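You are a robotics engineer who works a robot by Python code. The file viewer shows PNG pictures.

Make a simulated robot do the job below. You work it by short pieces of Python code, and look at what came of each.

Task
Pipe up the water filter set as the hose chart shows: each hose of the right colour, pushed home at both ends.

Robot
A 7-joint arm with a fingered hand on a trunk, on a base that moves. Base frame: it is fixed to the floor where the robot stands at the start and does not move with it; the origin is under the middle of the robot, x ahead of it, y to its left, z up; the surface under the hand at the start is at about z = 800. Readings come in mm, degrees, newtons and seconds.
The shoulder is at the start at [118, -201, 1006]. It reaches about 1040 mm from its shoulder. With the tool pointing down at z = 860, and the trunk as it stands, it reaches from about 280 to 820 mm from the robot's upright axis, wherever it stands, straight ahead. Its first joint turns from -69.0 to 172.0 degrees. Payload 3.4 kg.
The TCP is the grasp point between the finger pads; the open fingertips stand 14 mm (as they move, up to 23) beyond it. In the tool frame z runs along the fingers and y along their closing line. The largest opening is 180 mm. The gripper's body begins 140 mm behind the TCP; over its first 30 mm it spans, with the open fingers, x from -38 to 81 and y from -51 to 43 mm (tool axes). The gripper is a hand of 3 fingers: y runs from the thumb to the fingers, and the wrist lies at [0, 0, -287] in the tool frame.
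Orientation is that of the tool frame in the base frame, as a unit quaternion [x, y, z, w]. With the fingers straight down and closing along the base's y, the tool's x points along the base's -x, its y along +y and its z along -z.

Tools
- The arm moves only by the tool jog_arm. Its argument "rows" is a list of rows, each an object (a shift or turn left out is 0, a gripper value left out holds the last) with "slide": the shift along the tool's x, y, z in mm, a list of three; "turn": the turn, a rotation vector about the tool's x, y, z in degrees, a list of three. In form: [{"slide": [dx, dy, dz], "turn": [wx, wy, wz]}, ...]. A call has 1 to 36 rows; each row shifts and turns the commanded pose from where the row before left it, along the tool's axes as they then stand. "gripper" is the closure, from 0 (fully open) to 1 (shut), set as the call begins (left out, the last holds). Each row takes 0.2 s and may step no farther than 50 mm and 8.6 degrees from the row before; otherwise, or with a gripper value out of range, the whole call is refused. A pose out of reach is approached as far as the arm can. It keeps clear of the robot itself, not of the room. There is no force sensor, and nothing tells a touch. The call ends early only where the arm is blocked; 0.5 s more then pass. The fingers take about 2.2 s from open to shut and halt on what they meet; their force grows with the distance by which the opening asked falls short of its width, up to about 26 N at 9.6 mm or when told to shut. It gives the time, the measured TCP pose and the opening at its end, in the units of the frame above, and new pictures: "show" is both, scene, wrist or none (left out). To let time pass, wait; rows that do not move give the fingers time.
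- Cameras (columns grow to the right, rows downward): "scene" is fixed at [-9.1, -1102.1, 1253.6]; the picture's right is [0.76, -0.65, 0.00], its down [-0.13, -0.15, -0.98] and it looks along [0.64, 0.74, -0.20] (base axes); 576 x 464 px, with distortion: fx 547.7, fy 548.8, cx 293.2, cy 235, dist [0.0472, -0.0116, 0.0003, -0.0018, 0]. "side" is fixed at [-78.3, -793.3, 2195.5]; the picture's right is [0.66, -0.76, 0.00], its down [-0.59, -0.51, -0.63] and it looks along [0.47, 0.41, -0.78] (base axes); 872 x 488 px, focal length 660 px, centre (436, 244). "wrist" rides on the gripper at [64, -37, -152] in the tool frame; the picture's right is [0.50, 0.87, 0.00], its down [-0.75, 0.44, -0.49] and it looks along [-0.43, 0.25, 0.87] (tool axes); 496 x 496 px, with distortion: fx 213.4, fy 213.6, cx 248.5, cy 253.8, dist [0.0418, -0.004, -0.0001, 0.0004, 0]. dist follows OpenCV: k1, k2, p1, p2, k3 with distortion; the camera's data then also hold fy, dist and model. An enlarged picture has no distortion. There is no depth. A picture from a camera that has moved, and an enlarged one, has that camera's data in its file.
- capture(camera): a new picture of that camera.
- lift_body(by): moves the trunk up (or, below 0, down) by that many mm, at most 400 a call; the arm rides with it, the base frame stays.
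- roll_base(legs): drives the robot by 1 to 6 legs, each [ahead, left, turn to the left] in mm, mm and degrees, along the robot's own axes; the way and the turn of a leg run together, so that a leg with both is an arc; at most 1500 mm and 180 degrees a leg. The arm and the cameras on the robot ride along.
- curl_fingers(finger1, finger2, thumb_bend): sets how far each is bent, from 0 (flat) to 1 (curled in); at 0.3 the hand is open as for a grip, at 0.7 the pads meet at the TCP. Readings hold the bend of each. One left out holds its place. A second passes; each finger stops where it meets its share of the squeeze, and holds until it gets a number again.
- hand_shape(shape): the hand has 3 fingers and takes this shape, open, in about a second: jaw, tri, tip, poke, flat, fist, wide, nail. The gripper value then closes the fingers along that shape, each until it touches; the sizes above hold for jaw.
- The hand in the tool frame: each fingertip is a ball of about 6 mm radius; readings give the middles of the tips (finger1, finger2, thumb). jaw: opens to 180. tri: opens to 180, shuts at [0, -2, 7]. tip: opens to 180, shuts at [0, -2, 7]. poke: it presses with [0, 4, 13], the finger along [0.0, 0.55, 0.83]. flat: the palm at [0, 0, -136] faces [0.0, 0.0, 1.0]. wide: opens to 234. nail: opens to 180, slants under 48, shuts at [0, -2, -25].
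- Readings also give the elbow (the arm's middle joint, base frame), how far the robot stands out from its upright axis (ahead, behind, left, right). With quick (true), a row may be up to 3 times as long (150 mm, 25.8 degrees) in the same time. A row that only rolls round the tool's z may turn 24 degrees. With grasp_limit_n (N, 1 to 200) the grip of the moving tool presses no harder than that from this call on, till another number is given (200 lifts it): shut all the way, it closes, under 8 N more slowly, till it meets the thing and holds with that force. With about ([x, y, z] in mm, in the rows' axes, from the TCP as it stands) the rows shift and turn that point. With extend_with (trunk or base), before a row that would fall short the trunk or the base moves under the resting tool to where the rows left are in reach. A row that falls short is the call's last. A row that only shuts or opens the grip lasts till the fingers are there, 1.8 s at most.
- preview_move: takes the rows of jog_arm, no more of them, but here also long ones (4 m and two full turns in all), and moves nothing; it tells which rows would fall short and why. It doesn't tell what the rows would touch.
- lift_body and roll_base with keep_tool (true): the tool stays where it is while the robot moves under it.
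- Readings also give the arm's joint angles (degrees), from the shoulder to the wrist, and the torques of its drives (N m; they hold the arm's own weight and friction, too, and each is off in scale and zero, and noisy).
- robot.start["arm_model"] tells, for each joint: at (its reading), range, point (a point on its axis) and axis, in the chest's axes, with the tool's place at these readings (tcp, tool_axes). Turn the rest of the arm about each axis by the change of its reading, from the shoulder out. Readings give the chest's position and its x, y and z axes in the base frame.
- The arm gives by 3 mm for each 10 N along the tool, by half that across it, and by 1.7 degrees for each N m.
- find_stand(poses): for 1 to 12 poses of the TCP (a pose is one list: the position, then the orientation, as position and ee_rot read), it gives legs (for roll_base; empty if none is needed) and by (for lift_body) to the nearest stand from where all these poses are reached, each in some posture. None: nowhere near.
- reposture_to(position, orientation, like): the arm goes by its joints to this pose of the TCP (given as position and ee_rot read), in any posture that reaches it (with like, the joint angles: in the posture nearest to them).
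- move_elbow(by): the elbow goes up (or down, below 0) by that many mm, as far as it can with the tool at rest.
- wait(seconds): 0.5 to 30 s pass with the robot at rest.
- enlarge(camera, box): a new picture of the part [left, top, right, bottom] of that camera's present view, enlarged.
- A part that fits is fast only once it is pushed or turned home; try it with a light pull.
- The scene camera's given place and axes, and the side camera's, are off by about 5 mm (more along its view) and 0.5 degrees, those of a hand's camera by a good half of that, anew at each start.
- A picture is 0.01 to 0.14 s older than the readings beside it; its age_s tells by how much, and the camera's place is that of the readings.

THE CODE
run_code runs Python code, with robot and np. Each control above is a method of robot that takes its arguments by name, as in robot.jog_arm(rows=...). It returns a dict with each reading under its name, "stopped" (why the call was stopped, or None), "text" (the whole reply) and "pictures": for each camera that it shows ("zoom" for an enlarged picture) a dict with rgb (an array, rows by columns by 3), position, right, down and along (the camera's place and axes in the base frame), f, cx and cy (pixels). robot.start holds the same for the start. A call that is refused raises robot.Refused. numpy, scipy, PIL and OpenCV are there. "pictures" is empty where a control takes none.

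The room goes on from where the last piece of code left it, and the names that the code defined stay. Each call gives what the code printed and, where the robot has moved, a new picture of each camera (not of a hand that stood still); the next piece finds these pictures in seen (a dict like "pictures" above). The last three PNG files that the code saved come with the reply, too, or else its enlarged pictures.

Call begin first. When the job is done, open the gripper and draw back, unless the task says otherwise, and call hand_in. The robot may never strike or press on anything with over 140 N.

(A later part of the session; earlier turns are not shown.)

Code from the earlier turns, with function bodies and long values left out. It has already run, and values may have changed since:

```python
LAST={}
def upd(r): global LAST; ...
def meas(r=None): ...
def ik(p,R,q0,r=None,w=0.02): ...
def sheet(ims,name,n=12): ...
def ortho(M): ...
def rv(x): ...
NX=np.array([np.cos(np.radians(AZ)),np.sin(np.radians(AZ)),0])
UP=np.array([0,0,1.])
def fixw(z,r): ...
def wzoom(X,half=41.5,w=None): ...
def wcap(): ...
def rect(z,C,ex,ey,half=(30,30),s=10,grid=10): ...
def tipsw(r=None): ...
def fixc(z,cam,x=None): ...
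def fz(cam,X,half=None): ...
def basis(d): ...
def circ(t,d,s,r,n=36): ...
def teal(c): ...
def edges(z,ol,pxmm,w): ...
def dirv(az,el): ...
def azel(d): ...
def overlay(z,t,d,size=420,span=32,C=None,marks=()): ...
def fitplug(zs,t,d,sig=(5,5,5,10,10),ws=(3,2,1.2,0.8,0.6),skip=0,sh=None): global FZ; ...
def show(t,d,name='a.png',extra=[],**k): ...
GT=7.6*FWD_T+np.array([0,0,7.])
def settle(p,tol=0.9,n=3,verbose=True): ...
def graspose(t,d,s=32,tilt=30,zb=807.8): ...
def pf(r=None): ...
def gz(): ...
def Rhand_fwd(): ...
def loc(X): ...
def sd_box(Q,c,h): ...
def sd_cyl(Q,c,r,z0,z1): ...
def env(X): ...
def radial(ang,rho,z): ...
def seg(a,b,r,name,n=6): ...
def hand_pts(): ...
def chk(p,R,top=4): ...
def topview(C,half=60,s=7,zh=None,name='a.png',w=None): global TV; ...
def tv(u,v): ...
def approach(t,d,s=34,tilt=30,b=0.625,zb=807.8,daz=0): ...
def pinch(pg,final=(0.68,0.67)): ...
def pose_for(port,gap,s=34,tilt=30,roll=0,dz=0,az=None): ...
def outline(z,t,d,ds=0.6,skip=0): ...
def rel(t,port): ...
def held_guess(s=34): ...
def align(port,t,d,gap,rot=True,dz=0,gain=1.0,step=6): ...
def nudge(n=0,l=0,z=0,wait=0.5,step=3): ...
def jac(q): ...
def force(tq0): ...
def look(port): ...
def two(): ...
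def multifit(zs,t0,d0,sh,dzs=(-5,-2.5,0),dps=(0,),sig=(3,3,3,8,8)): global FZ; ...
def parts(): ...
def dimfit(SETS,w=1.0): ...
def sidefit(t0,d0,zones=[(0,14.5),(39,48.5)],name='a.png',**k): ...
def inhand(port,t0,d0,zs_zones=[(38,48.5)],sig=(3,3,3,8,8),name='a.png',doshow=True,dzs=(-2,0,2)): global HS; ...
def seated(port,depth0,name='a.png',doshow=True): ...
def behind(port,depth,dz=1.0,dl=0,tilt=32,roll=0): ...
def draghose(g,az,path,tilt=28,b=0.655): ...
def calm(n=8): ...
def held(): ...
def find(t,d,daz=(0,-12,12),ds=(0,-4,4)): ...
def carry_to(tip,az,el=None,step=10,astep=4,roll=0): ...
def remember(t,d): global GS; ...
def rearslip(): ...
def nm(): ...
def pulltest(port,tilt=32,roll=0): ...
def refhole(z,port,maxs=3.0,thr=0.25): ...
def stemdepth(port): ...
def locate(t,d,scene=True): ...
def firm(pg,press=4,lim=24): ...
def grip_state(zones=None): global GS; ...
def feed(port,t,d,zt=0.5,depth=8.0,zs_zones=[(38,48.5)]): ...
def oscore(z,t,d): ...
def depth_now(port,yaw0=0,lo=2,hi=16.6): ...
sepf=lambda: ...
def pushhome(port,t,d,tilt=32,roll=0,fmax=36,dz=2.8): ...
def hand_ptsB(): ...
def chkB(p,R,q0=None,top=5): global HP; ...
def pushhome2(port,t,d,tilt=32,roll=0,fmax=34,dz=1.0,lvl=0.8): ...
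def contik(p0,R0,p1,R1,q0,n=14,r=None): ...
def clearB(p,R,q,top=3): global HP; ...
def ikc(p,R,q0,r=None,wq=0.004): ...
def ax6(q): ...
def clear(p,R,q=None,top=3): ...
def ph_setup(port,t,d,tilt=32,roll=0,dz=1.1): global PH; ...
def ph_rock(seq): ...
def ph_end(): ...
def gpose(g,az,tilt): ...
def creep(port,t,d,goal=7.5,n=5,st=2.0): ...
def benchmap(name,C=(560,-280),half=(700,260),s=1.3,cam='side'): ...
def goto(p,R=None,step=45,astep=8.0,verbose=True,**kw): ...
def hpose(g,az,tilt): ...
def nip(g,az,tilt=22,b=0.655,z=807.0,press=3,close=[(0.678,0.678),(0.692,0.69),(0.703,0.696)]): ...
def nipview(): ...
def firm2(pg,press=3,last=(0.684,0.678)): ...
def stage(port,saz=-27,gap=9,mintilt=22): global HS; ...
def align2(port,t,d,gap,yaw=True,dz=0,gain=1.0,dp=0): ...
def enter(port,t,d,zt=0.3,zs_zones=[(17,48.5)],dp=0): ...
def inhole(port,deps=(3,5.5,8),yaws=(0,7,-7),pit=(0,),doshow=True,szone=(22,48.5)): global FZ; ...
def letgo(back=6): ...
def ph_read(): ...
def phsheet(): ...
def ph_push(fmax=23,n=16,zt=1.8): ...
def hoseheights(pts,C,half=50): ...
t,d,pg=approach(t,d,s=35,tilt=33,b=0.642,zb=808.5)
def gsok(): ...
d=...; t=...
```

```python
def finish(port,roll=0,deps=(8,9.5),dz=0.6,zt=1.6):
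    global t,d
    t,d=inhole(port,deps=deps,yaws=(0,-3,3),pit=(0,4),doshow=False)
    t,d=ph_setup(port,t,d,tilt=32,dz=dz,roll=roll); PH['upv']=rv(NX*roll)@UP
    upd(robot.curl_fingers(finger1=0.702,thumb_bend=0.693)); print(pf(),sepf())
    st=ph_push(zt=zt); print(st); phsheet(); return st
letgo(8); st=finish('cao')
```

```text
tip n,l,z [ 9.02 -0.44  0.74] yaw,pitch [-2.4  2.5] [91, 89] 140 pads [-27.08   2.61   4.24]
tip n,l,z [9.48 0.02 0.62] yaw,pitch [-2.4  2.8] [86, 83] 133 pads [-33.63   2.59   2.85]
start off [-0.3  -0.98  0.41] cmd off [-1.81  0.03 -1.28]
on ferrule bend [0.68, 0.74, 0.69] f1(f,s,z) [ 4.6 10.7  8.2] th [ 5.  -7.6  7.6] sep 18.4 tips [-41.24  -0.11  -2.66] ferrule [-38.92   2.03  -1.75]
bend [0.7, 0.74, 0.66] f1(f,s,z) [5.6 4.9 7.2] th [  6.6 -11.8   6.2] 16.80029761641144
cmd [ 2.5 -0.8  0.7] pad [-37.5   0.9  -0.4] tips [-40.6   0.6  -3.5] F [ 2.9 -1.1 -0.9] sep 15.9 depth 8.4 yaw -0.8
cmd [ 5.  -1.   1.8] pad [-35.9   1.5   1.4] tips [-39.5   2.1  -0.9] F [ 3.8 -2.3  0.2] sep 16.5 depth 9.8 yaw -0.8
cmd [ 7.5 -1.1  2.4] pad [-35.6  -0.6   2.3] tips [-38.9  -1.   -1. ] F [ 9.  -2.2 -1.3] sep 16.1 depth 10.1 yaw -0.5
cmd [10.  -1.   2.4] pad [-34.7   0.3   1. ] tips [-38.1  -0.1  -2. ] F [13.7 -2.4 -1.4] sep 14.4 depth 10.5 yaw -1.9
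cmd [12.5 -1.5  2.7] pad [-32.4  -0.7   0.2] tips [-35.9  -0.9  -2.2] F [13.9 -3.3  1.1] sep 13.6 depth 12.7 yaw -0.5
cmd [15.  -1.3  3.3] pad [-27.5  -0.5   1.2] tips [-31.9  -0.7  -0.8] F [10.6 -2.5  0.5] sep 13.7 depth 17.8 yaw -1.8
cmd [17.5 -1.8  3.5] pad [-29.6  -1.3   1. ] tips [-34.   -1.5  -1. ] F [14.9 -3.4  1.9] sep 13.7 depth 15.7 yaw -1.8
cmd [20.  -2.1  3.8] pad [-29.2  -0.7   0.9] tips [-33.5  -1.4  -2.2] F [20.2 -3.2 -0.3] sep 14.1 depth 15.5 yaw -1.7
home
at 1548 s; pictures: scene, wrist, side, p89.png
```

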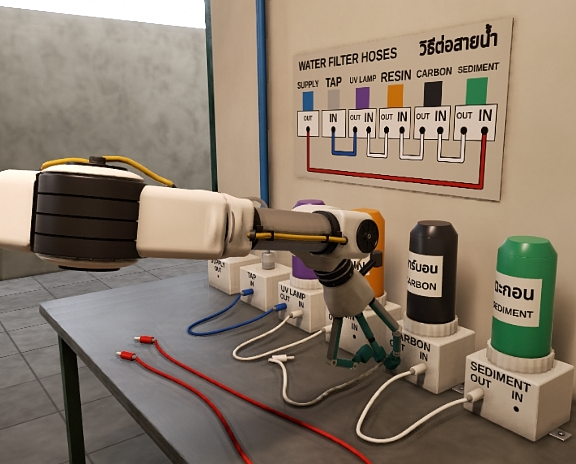

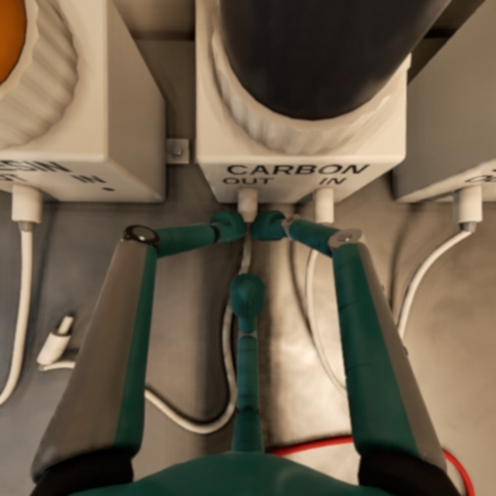

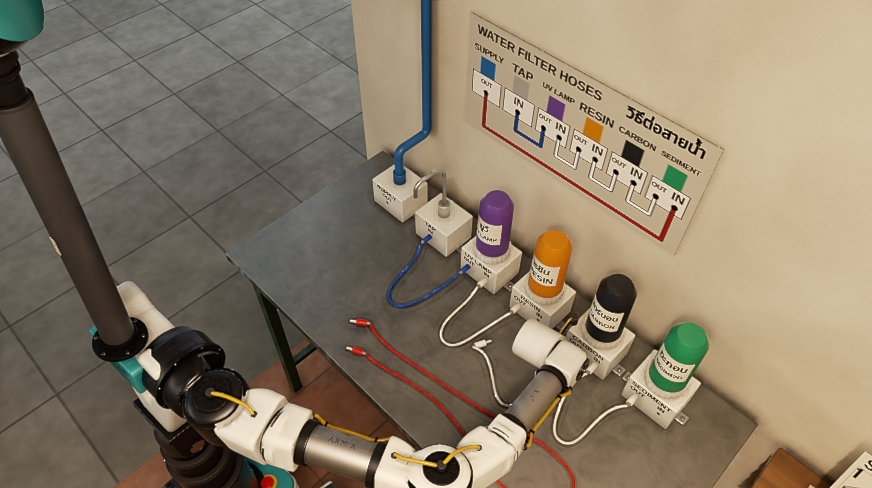

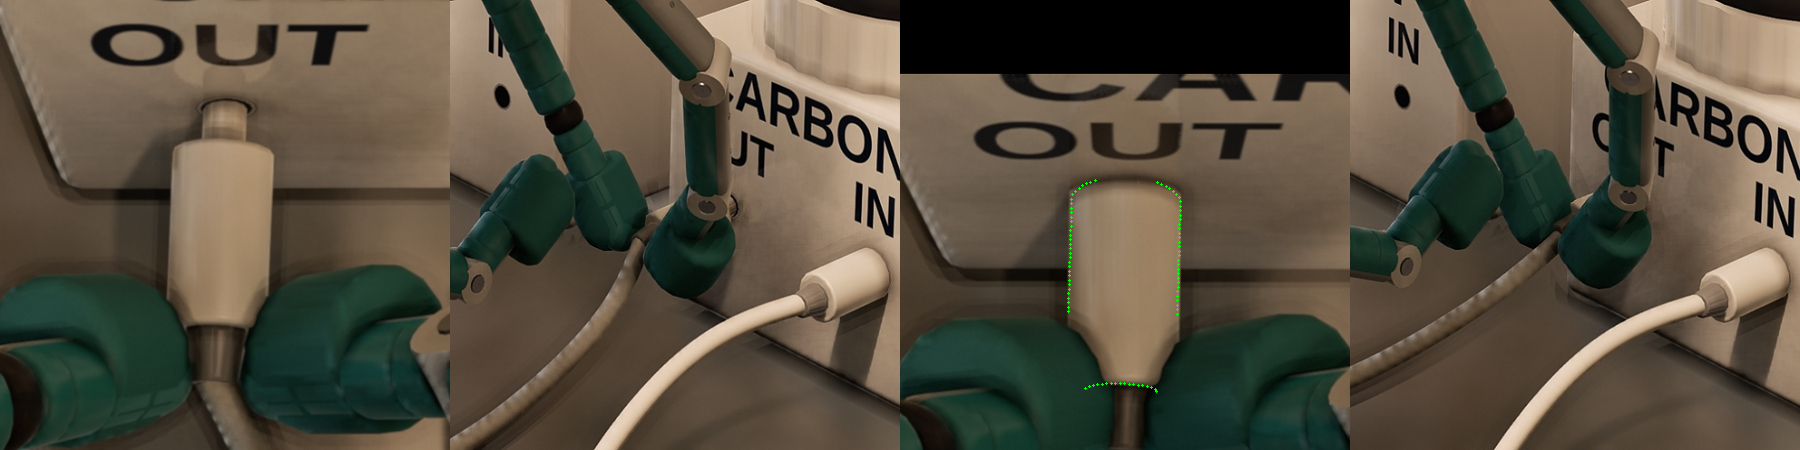

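```python
t,d=ph_end()
ims=pulltest('cao'); sheet(ims,nm(),2)
nudge(n=-25,z=25,wait=0,step=8); upd(robot.curl_fingers(finger1=0.59,thumb_bend=0.59))
p,R=gpose((600,-390,880),-20,28); chk(p,R); goto(p,R,step=25,verbose=False); upd(robot.wait(seconds=0.6)); topview([590,-400],half=110,s=4,name=nm())
```

```text
tip n,l,z [15.18 -0.31  0.48] yaw,pitch [ 0.1 -0.1] [63, 45] 95 pads [-38.88   0.45   6.3 ]
pull [-2.5  0.2 -0.1] bend [0.68, 0.74, 0.69] f1(f,s,z) [ 3.6 10.6  8.8] th [  6.7 -10.9   9.6]
tip n,l,z [15.97 -0.33  0.27] yaw,pitch [-0.6 -0.5] [144, 102] 219 wrist shift [ 0.21 -0.34]
q [ 105.   73. -102.  108. -112.   72.   -1.] ikerr 0.0 [(('third', 'table'), 88), (('finger', 'table'), 104), (('finger', 'box3'), 116), (('finger', 'ring3'), 118)]
at 1574 s; pictures: scene, wrist, side, p90.png, p91.png, p92.png
```

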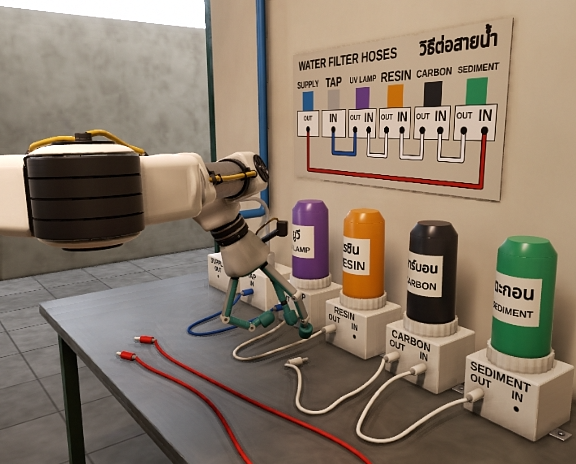

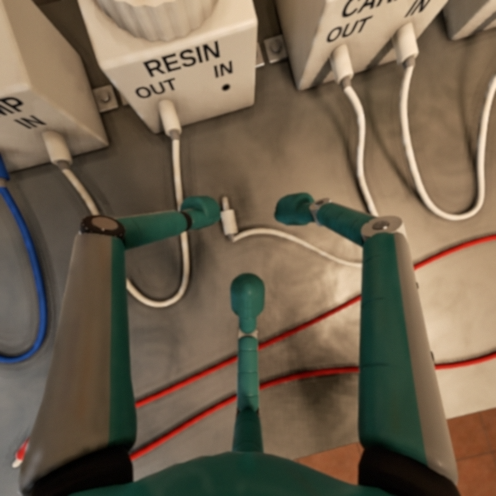

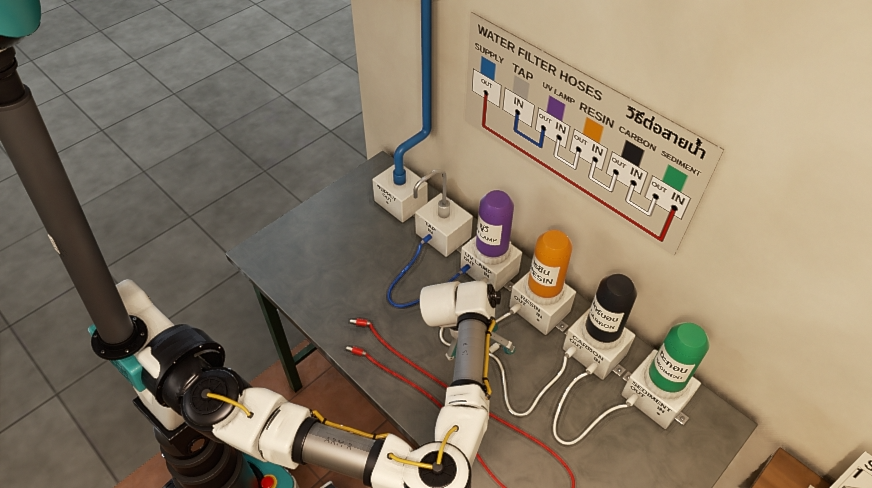

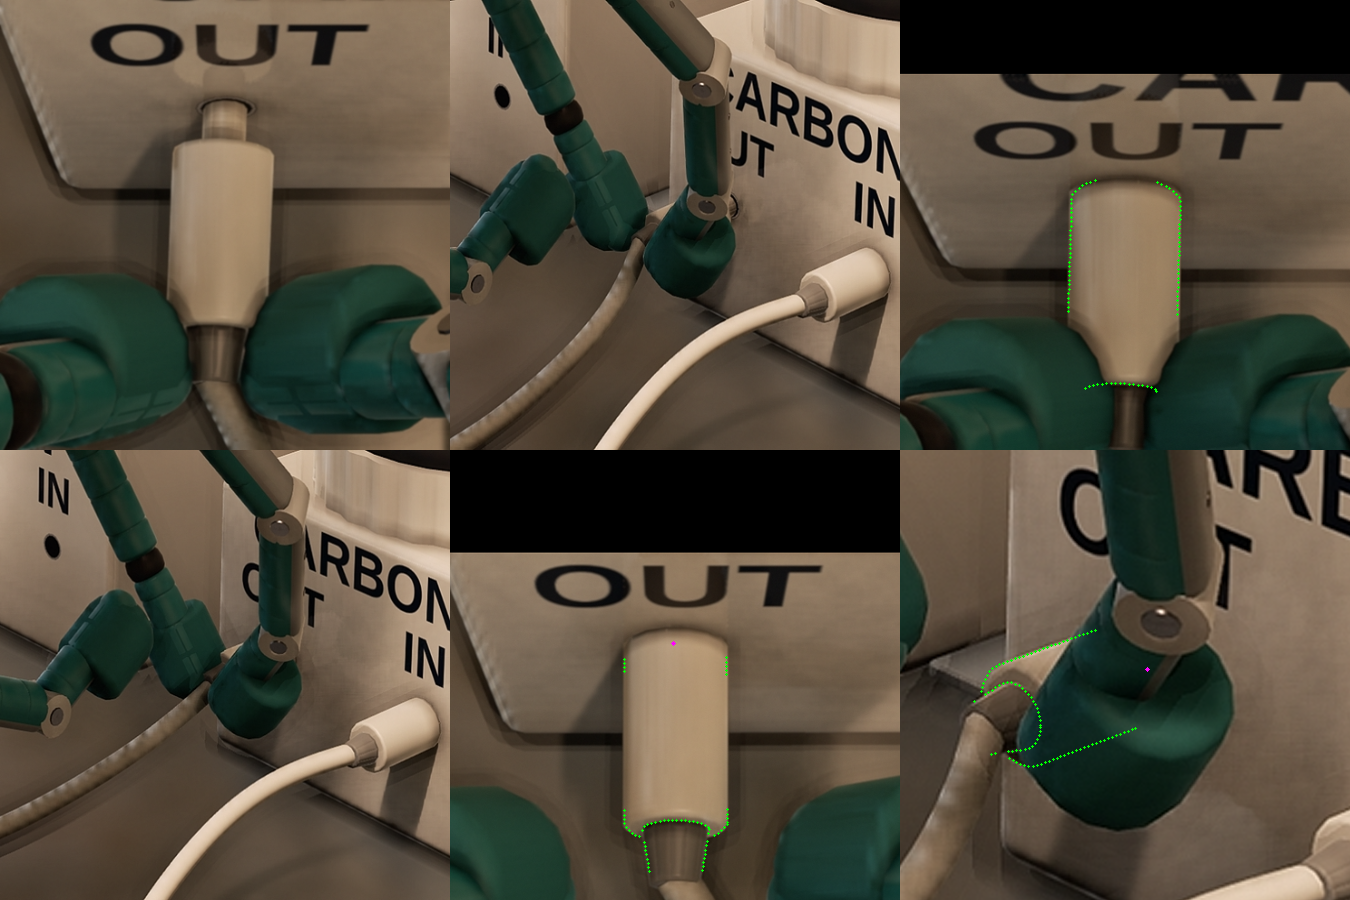

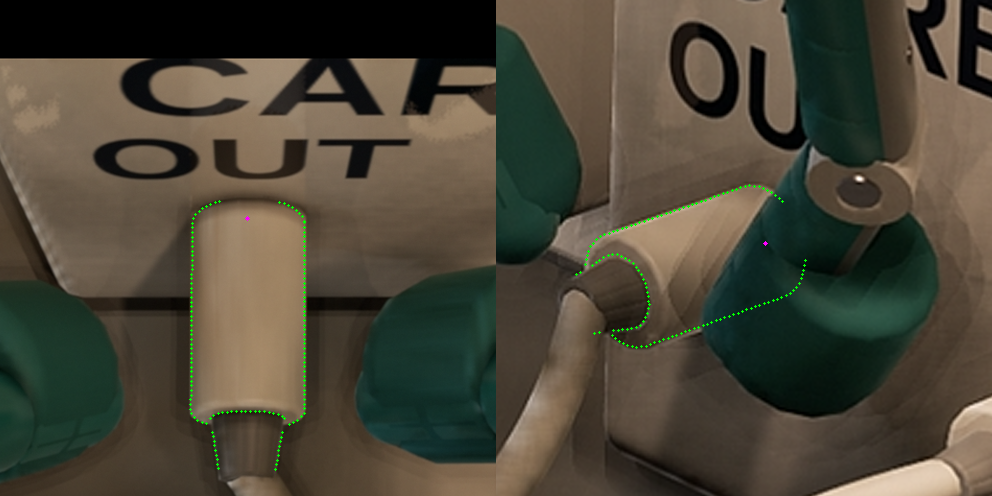

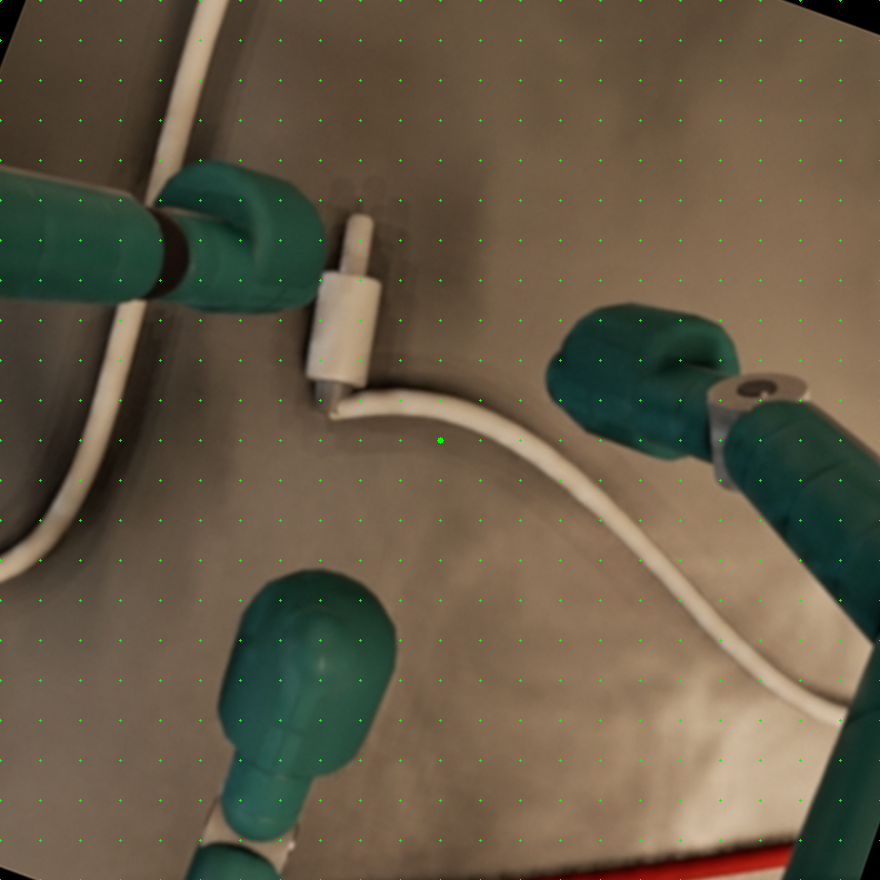

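```python
t,d=find(tv(362,213),dirv(-10,0))
t,d,pg=approach(t,d,s=32.5,tilt=33,b=0.645,zb=808.5)
```

```text
found [ 645.65 -380.42  807.99] [-9.  -2.3] [189] 185
q [ 100.   74. -107.  108. -121.   55.   -5.] ikerr 0.0 [(('third', 'table'), 10), (('finger', 'table'), 33), (('palm', 'table'), 94), (('finger', 'box3'), 111)]
plug [ 646.01 -380.23  809.01] [-9.1  1.4] [189, 140] 270 axis z at 32: 808.2
settled [ 0.34  0.68 -0.63] cmd off [-2.21  0.96 -0.65]
plug [ 645.23 -380.51  807.93] [-9.1 -0.3] [189, 90] 251 axis z at 32: 808.1
left to go [-1.13 -0.97 -3.37]
at 1581 s; pictures: scene, wrist, side, a.png
```

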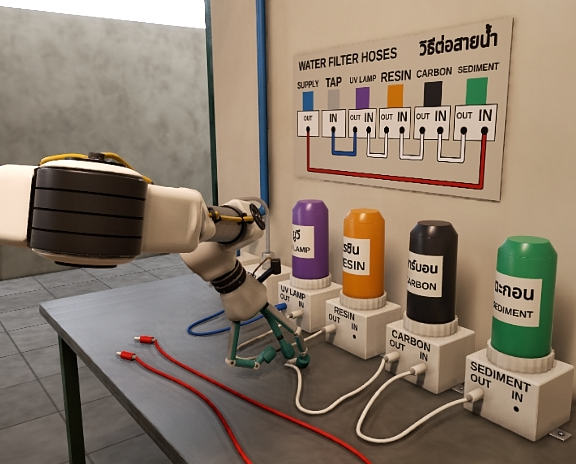

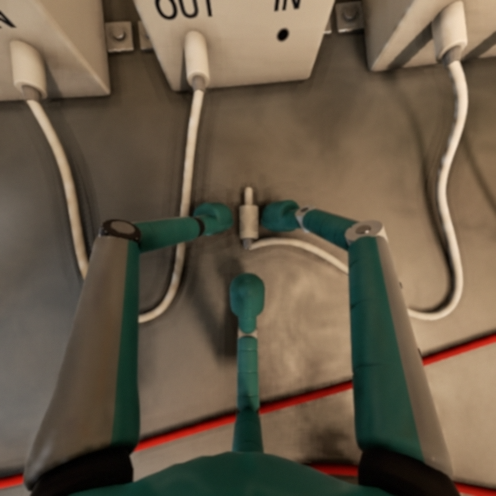

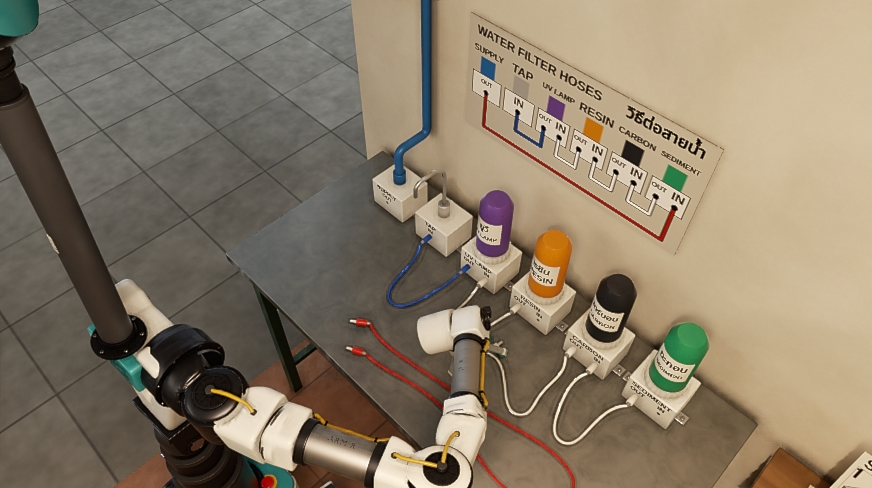

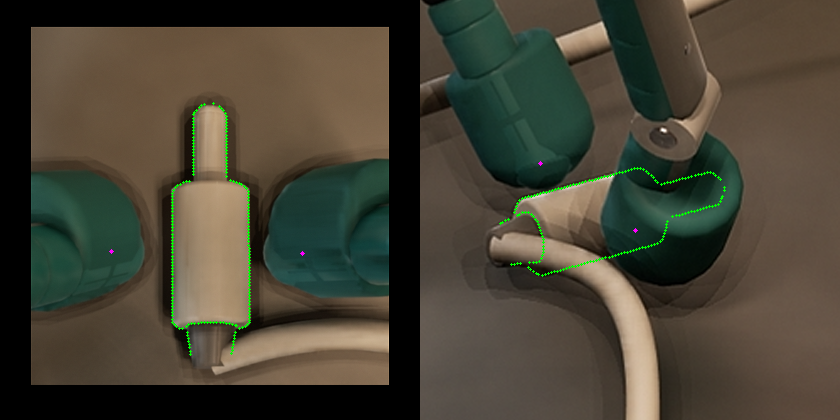

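```python
pg=pg-d*1.7
firm2(pg,last=(0.686,0.682))
if gsok():
    carry_to(np.array([680,-412,828.]),-18); print(pf()); print(grip_state())
    t,d=stage('rei',saz=-22)
```

```text
off [-1.6  -0.5   1.47]
pressed [ 0.9  1.5 -5.3] bend [0.66, 0.74, 0.65] f1(f,s,z) [ 6.9 13.8  8.2] th [  8.5 -14.    7.2] [807.36 808.83]
bend [0.67, 0.74, 0.67] f1(f,s,z) [ 6.6 12.7  7.3] th [  6.5 -11.6   7.9] [808.04 807.23]
bend [0.66, 0.74, 0.68] f1(f,s,z) [ 6.8 13.2  8.3] th [ 5.1 -9.6  7. ] [808.08 808.06]
1 bend [0.68, 0.74, 0.68] f1(f,s,z) [ 4.  11.1  8.4] th [  7.6 -13.3   9.3]
tip f,l,z [32.8 -4.9 -1.4] yaw -10.5 pitch -2.5 inl 109
q [ 100.   73. -105.  100. -114.   54.  -16.] ikerr 0.0 [(('third', 'table'), 31), (('finger', 'table'), 53), (('finger', 'box3'), 76)]
bend [0.68, 0.74, 0.68] f1(f,s,z) [ 4.  11.1  8.4] th [  7.6 -13.3   9.3]
tip f,l,z [32.9 -4.7 -1.4] yaw -10.0 pitch -2.3 inl 114
q [ 100.   69. -104.   97. -114.   56.  -12.] ikerr 0.0 [(('third', 'table'), 42), (('finger', 'box3'), 48), (('finger', 'ring3'), 53)]
bend [0.68, 0.74, 0.68] f1(f,s,z) [ 4.  11.1  8.4] th [  7.6 -13.3   9.3]
tip f,l,z [33.1 -4.7 -1.7] yaw -9.6 pitch -1.0 inl 103
tip [ 706.68 -416.96  837.46] az,pitch [-21.8  -0.8] {'n': [117, 79], 'inl': 175, 'shift': array([-0.59,  0.57,  0.  ,  0.  ]), 'sd': array([0.44, 0.46, 0.28, 0.18, 0.22])} axis over balls -1.9841154476066234
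predicted [-9.58 -0.27  1.42] [-3.9 -0.2]
tip n,l,z [-9.91  0.35  1.56] yaw,pitch [-0.5  0.6] n [117, 56] 156 sd [0.09 0.09 0.45 0.17 0.62] holeshift [0.25 0.17 0.12]
bend [0.68, 0.74, 0.68] f1(f,s,z) [ 4.  11.1  8.4] th [  7.6 -13.3   9.3]
q [  99.   69. -105.   85.  -95.   45.  -48.] ikerr 0.0 [(('finger', 'box3'), 15), (('finger', 'ring3'), 29), (('finger', 'box4'), 32), (('finger', 'can3'), 35)]
tilt 33.831637715129744
at 1599 s; pictures: scene, wrist, side, p93.png
```

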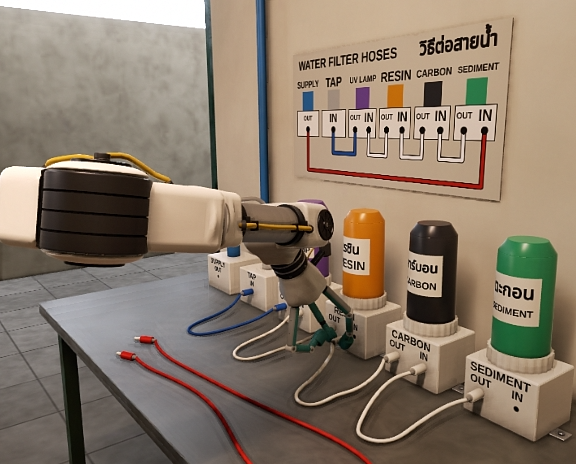

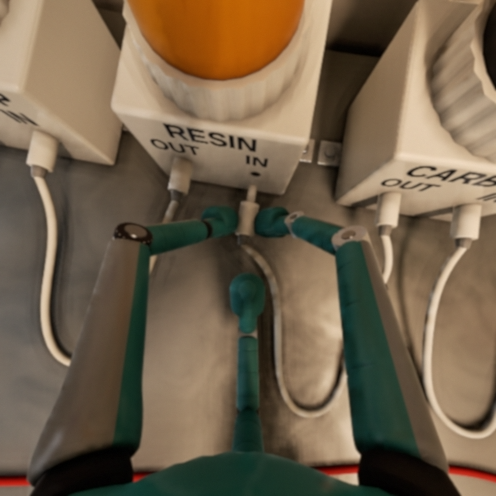

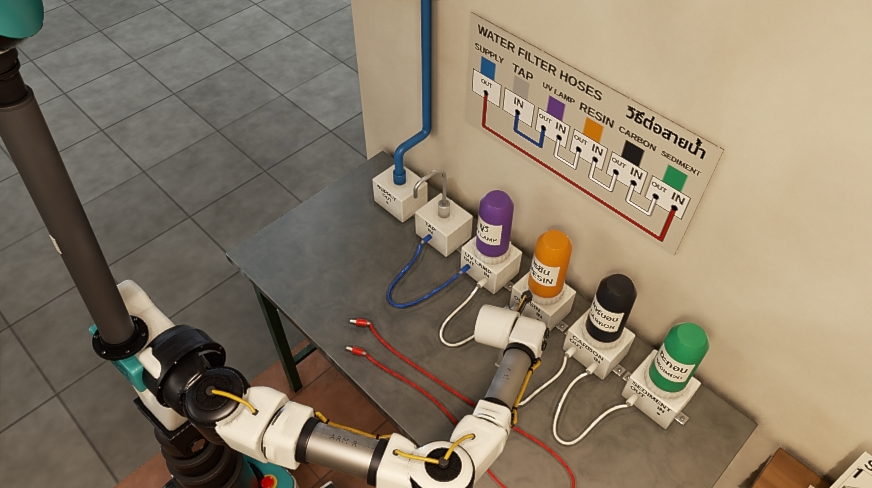

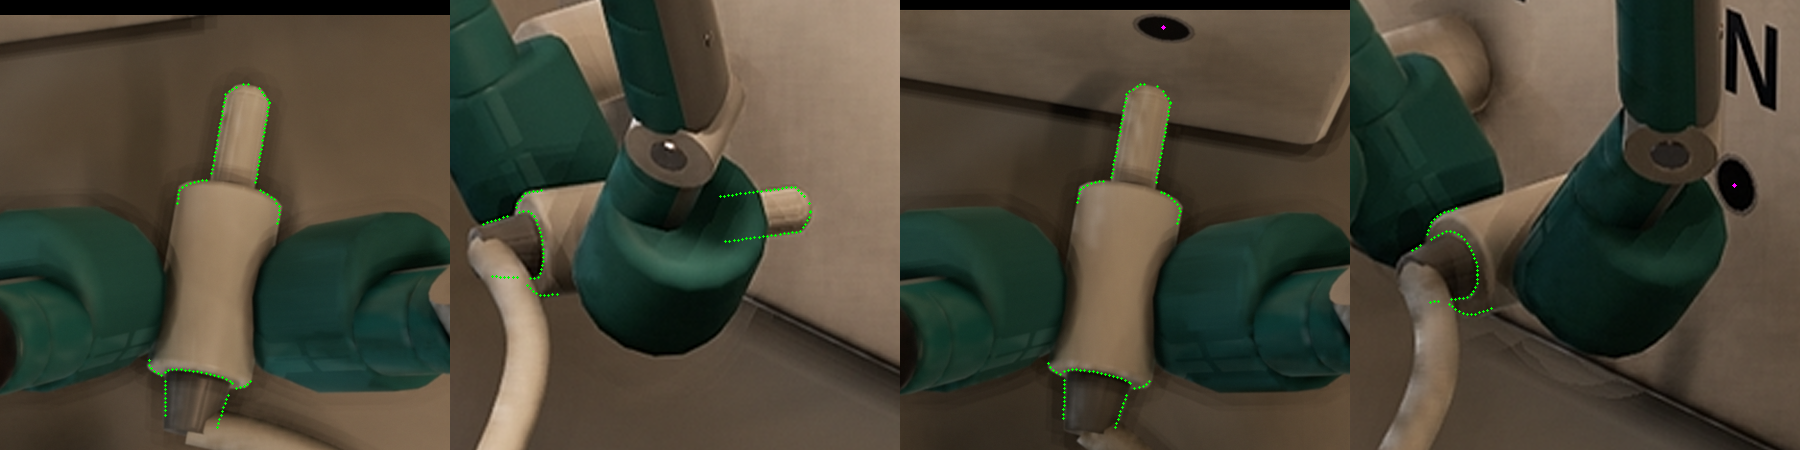

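```python
t,d=enter('rei',t,d)
if rel(t,'rei')[0]>1.2: t,d=creep('rei',t,d,n=6)
```

```text
tip n,l,z [-4.63 -0.35  0.11] yaw,pitch [-0.1  1.3] n [122, 92] 184 sd [0.1  0.09 0.27 0.16 0.41] holeshift [0.76 1.29 0.35]
tip n,l,z [-2.75 -0.33 -0.78] yaw,pitch [-0.1  0.7] n [121, 91] 189 sd [0.09 0.09 0.26 0.16 0.39] holeshift [ 0.21 -0.63  0.08]
tip n,l,z [-1.74  0.93  0.73] yaw,pitch [-0.1  1. ] n [118, 93] 188 sd [0.09 0.09 0.27 0.17 0.41] holeshift [ 0.64 -0.22  0.26]
tip n,l,z [-2.14 -0.68  1.12] yaw,pitch [-0.1  1. ] n [120, 91] 184 sd [0.09 0.09 0.27 0.16 0.4 ] holeshift [-0.59  0.18 -0.24]
tip n,l,z [-2.29 -0.6   0.18] yaw,pitch [-0.1  0.8] n [119, 90] 185 sd [0.09 0.09 0.26 0.16 0.39] holeshift [0.83 0.79 0.36]
n 0.2 slip [-0.14 -0.23 -0.23] 57 [ 1.2 -0.1 -0.4] bend [0.68, 0.74, 0.68] f1(f,s,z) [ 4.  11.1  8.4] th [  7.6 -13.3   9.3]
n 2.6 slip [-0.14 -0.27 -0.29] 55 [ 1.  -0.1 -0.4] bend [0.68, 0.74, 0.68] f1(f,s,z) [ 4.  11.1  8.4] th [  7.6 -13.3   9.3]
tip n,l,z [2.14 0.31 0.11] yaw,pitch [-0.2  1. ] [110, 85] 177 pads [-32.33   0.91  -1.04]
s 34.5 [ 1.1  0.2 -0.9] bend [0.68, 0.74, 0.68] f1(f,s,z) [ 4.  11.1  8.4] th [  7.  -12.9   9.5]
tip n,l,z [ 3.54 -0.18  0.49] yaw,pitch [-0.1  2.7] [106, 86] 170 pads [-30.42  -0.55  -1.  ]
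s 34.0 [ 2.3 -0.1  0.3] bend [0.68, 0.74, 0.68] f1(f,s,z) [3.3 9.7 6.7] th [  7.  -12.9   9.5]
tip n,l,z [ 4.46 -0.19  0.77] yaw,pitch [-0.6  0.9] [103, 85] 162 pads [-31.    1.4   0.8]
s 35.5 [ 3.7 -0.3 -0. ] bend [0.68, 0.74, 0.68] f1(f,s,z) [3.3 9.7 6.7] th [  7.  -12.9   9.5]
tip n,l,z [ 5.14 -0.34  0.56] yaw,pitch [0.9 1.6] [102, 84] 160 pads [-29.21   0.11   0.9 ]
s 34.4 [ 4.3 -0.6 -0.3] bend [0.68, 0.74, 0.68] f1(f,s,z) [ 2.  10.   7.8] th [  7.  -12.9   9.5]
tip n,l,z [ 5.77 -0.08  0.47] yaw,pitch [-1.5  1. ] [99, 81] 157 pads [-27.43   1.57  -0.53]
s 33.2 [ 2.8 -0.6  0.6] bend [0.69, 0.74, 0.68] f1(f,s,z) [1.9 9.5 6.5] th [  7.  -12.9   9.5]
tip n,l,z [ 6.83 -0.63  0.7 ] yaw,pitch [-0.8  1. ] [96, 83] 145 pads [-25.61  -0.31   2.91]
s 32.4 [ 2.9 -0.8  0.9] bend [0.69, 0.74, 0.68] f1(f,s,z) [1.9 9.5 6.5] th [  7.  -12.9   9.5]
tip n,l,z [ 8.79 -0.82  0.72] yaw,pitch [-0.7 -0. ] [91, 85] 152 pads [-23.6   -0.28   1.31]
at 1615 s; pictures: scene, wrist, side, p94.png, p95.png
```

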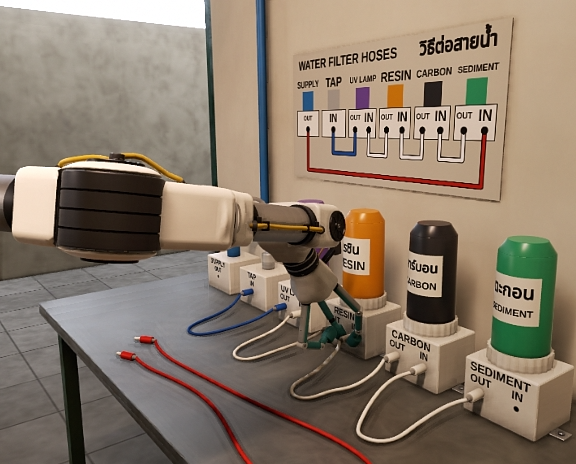

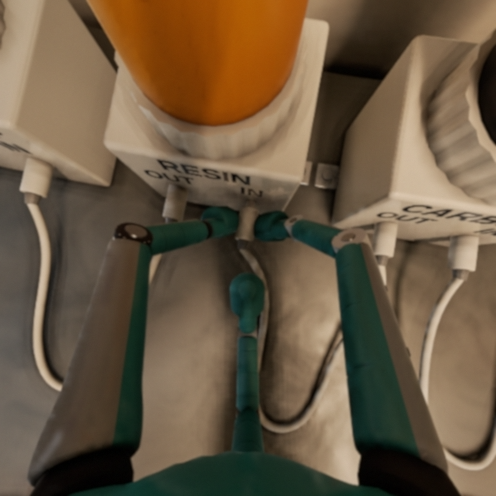

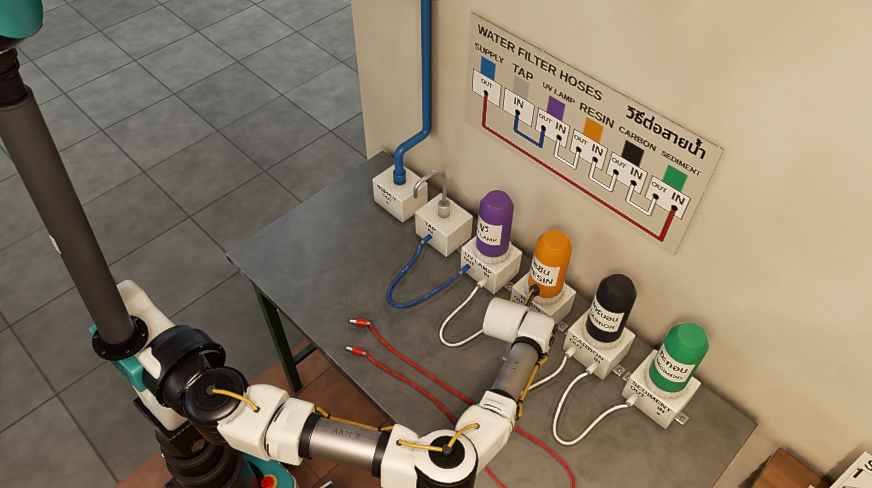

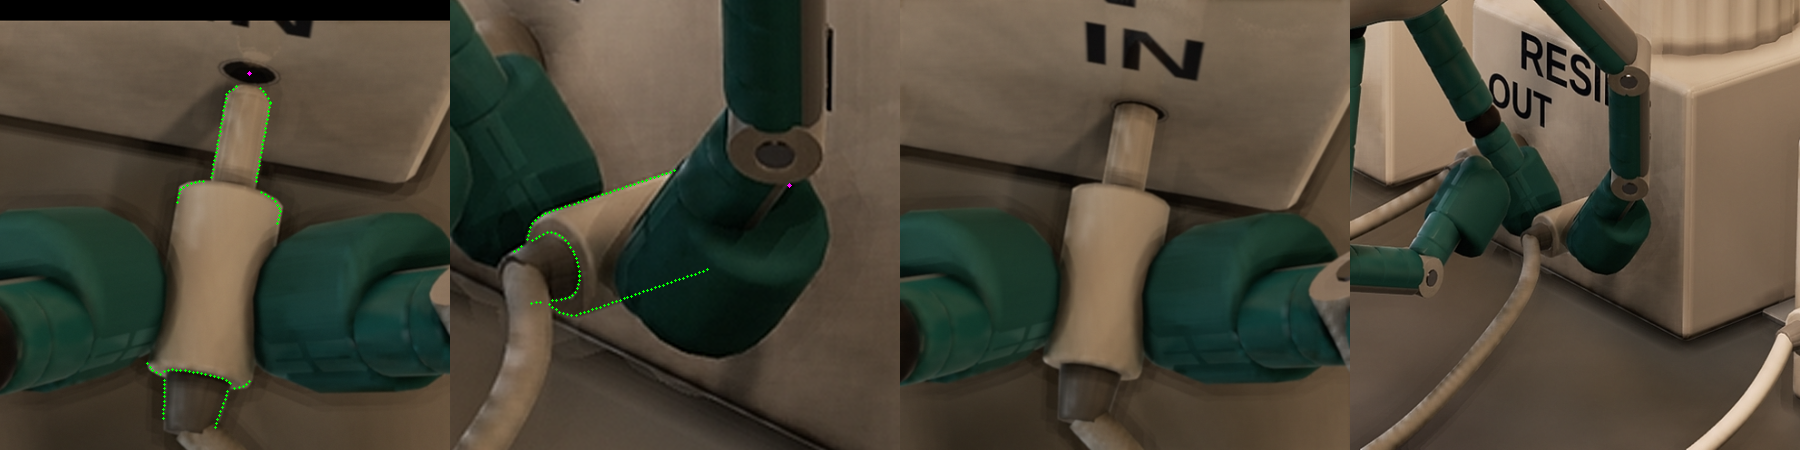

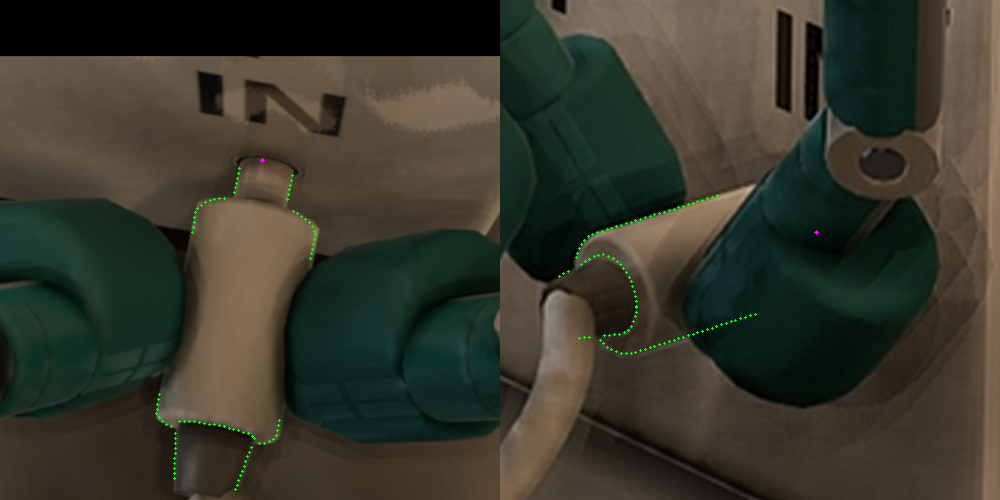

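```python
letgo(8); st=finish('rei')
```

```text
tip n,l,z [ 8.18 -1.06  0.91] yaw,pitch [-1.  -0.6] [91, 98] 166 pads [-27.15  -0.41   5.64]
tip n,l,z [ 9.46 -0.25  0.75] yaw,pitch [-1.5  0.2] [91, 80] 134 pads [-34.43   0.72   6.61]
start off [-0.51 -1.44 -0.12] cmd off [-2.23 -0.65 -2.17]
on ferrule bend [0.68, 0.74, 0.68] f1(f,s,z) [5.8 9.8 7.7] th [ 5.3 -8.2  7.8] sep 18.0 tips [-41.06  -0.91  -0.33] ferrule [-39.02   1.02   0.59]
bend [0.68, 0.74, 0.69] f1(f,s,z) [ 5.1 10.3  8.8] th [ 5.2 -8.9  7.8] 19.239022844209114
cmd [ 2.5 -0.4 -0.2] pad [-37.5   2.    2.8] tips [-40.1  -0.   -1. ] F [ 2.8 -2.2 -3.9] sep 16.6 depth 9.0 yaw 0.6
cmd [ 5.  -0.2 -0.8] pad [-35.   -0.2   1.3] tips [-37.8  -1.5  -0.8] F [ 2.5 -2.2 -2. ] sep 18.9 depth 9.0 yaw 0.6
cmd [ 7.5 -0.  -0.7] pad [-35.8  -0.8  -0.9] tips [-38.1   0.2  -3.5] F [ 9.3 -1.5 -3.4] sep 15.8 depth 9.0 yaw -0.3
cmd [10. -0.  0.] pad [-36.5  -2.1  -0.4] tips [-38.3  -0.6  -3.1] F [14.  -1.5 -4.1] sep 16.5 depth 8.4 yaw 0.0
cmd [12.5 -0.   0.9] pad [-34.2   1.1   0.5] tips [-38.1  -0.6  -2.3] F [16.2 -4.9 -2.6] sep 15.7 depth 9.5 yaw 0.5
cmd [15.   0.5  1.8] pad [-34.2   0.4  -0. ] tips [-37.7  -0.3  -2.1] F [20.7 -3.7 -0.8] sep 14.6 depth 10.4 yaw -2.0
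cmd [17.5  0.1  2.6] pad [-28.8   1.   -0.2] tips [-32.2   0.5  -1.6] F [13.1 -2.7  0.9] sep 14.1 depth 15.7 yaw -0.9
cmd [20.   0.1  3.4] pad [-28.4   1.2  -0.2] tips [-31.8   0.4  -2.1] F [19.4 -3.2 -2.3] sep 13.4 depth 16.0 yaw -2.4
home
at 1643 s; pictures: scene, wrist, side, p96.png
```

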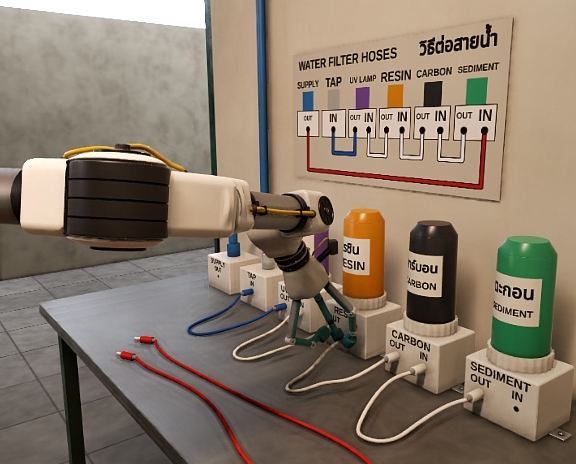

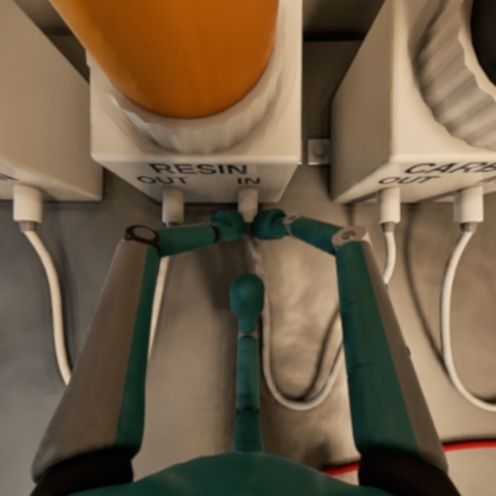

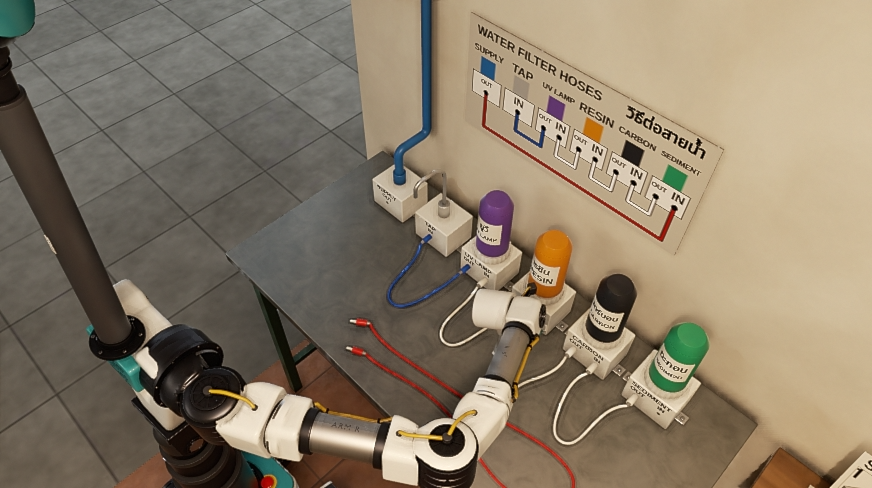

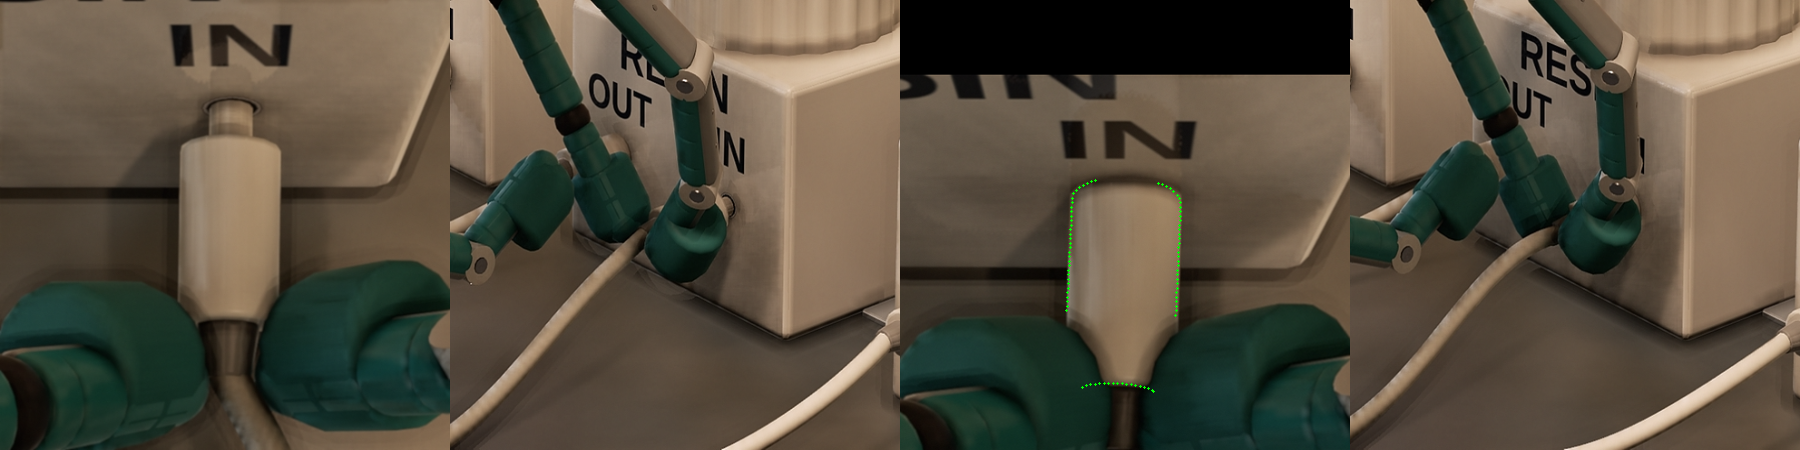

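```python
t,d=ph_end()
ims=pulltest('rei'); sheet(ims,nm(),2)
nudge(n=-25,z=25,wait=0,step=8); upd(robot.curl_fingers(finger1=0.59,thumb_bend=0.59)); nudge(n=-60,z=40,wait=0,step=25)
q=np.array(LAST['joint angles']); path=[((540,-300,920),40,22),((440,-150,890),100,22)]
for g,az,tl in path+[((390,-140,808),105,25),((400,0,820),95,25),((430,180,820),70,25),((470,220,810),30,25)]:
    p,R=gpose(g,az,tl); q,e=ik(p,R,q); print(g,q.round(0),round(e,1),clear(p,R,q,2))
for g,az,tl in path:
    p,R=gpose(g,az,tl); goto(p,R,step=35,verbose=False)
upd(robot.wait(seconds=0.6)); topview([420,-120],half=100,s=4.5,name=nm())
```

```text
tip n,l,z [16.79 -0.35  0.58] yaw,pitch [-0.3  0.7] [45, 24] 54 pads [-36.27   0.96   8.68]
pull [-4.4  1.5  0.6] bend [0.66, 0.74, 0.68] f1(f,s,z) [ 7.4 11.2  8.9] th [  6.6 -11.    8.4]
tip n,l,z [15.61 -0.33  0.27] yaw,pitch [-0.3 -1. ] [140, 79] 153 wrist shift [-0.11 -0.12]
(540, -300, 920) [ 109.   79. -101.  108.  -83.   69.  -72.] 0.0 [(('third', 'table'), 137), (('finger', 'table'), 144)]
(440, -150, 890) [ 101.   66. -100.  112.  -72.   72. -118.] 0.0 [(('third', 'table'), 107), (('finger', 'table'), 114)]
(390, -140, 808) [  92.   68. -104.  116.  -76.   62. -124.] 0.0 [(('third', 'table'), 21), (('finger', 'table'), 32)]
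(400, 0, 820) [  94.   48. -102.  118.  -86.   56.  -89.] 0.0 [(('third', 'table'), 33), (('finger', 'table'), 44)]
(430, 180, 820) [  92.   18.  -96.  109. -106.   61.  -36.] 0.0 [(('third', 'table'), 33), (('finger', 'table'), 44)]
(470, 220, 810) [  90.    3.  -94.  100. -120.   78.   11.] 0.0 [(('third', 'table'), 23), (('finger', 'table'), 34)]
at 1672 s; pictures: scene, wrist, side, p97.png, p98.png, p99.png
```

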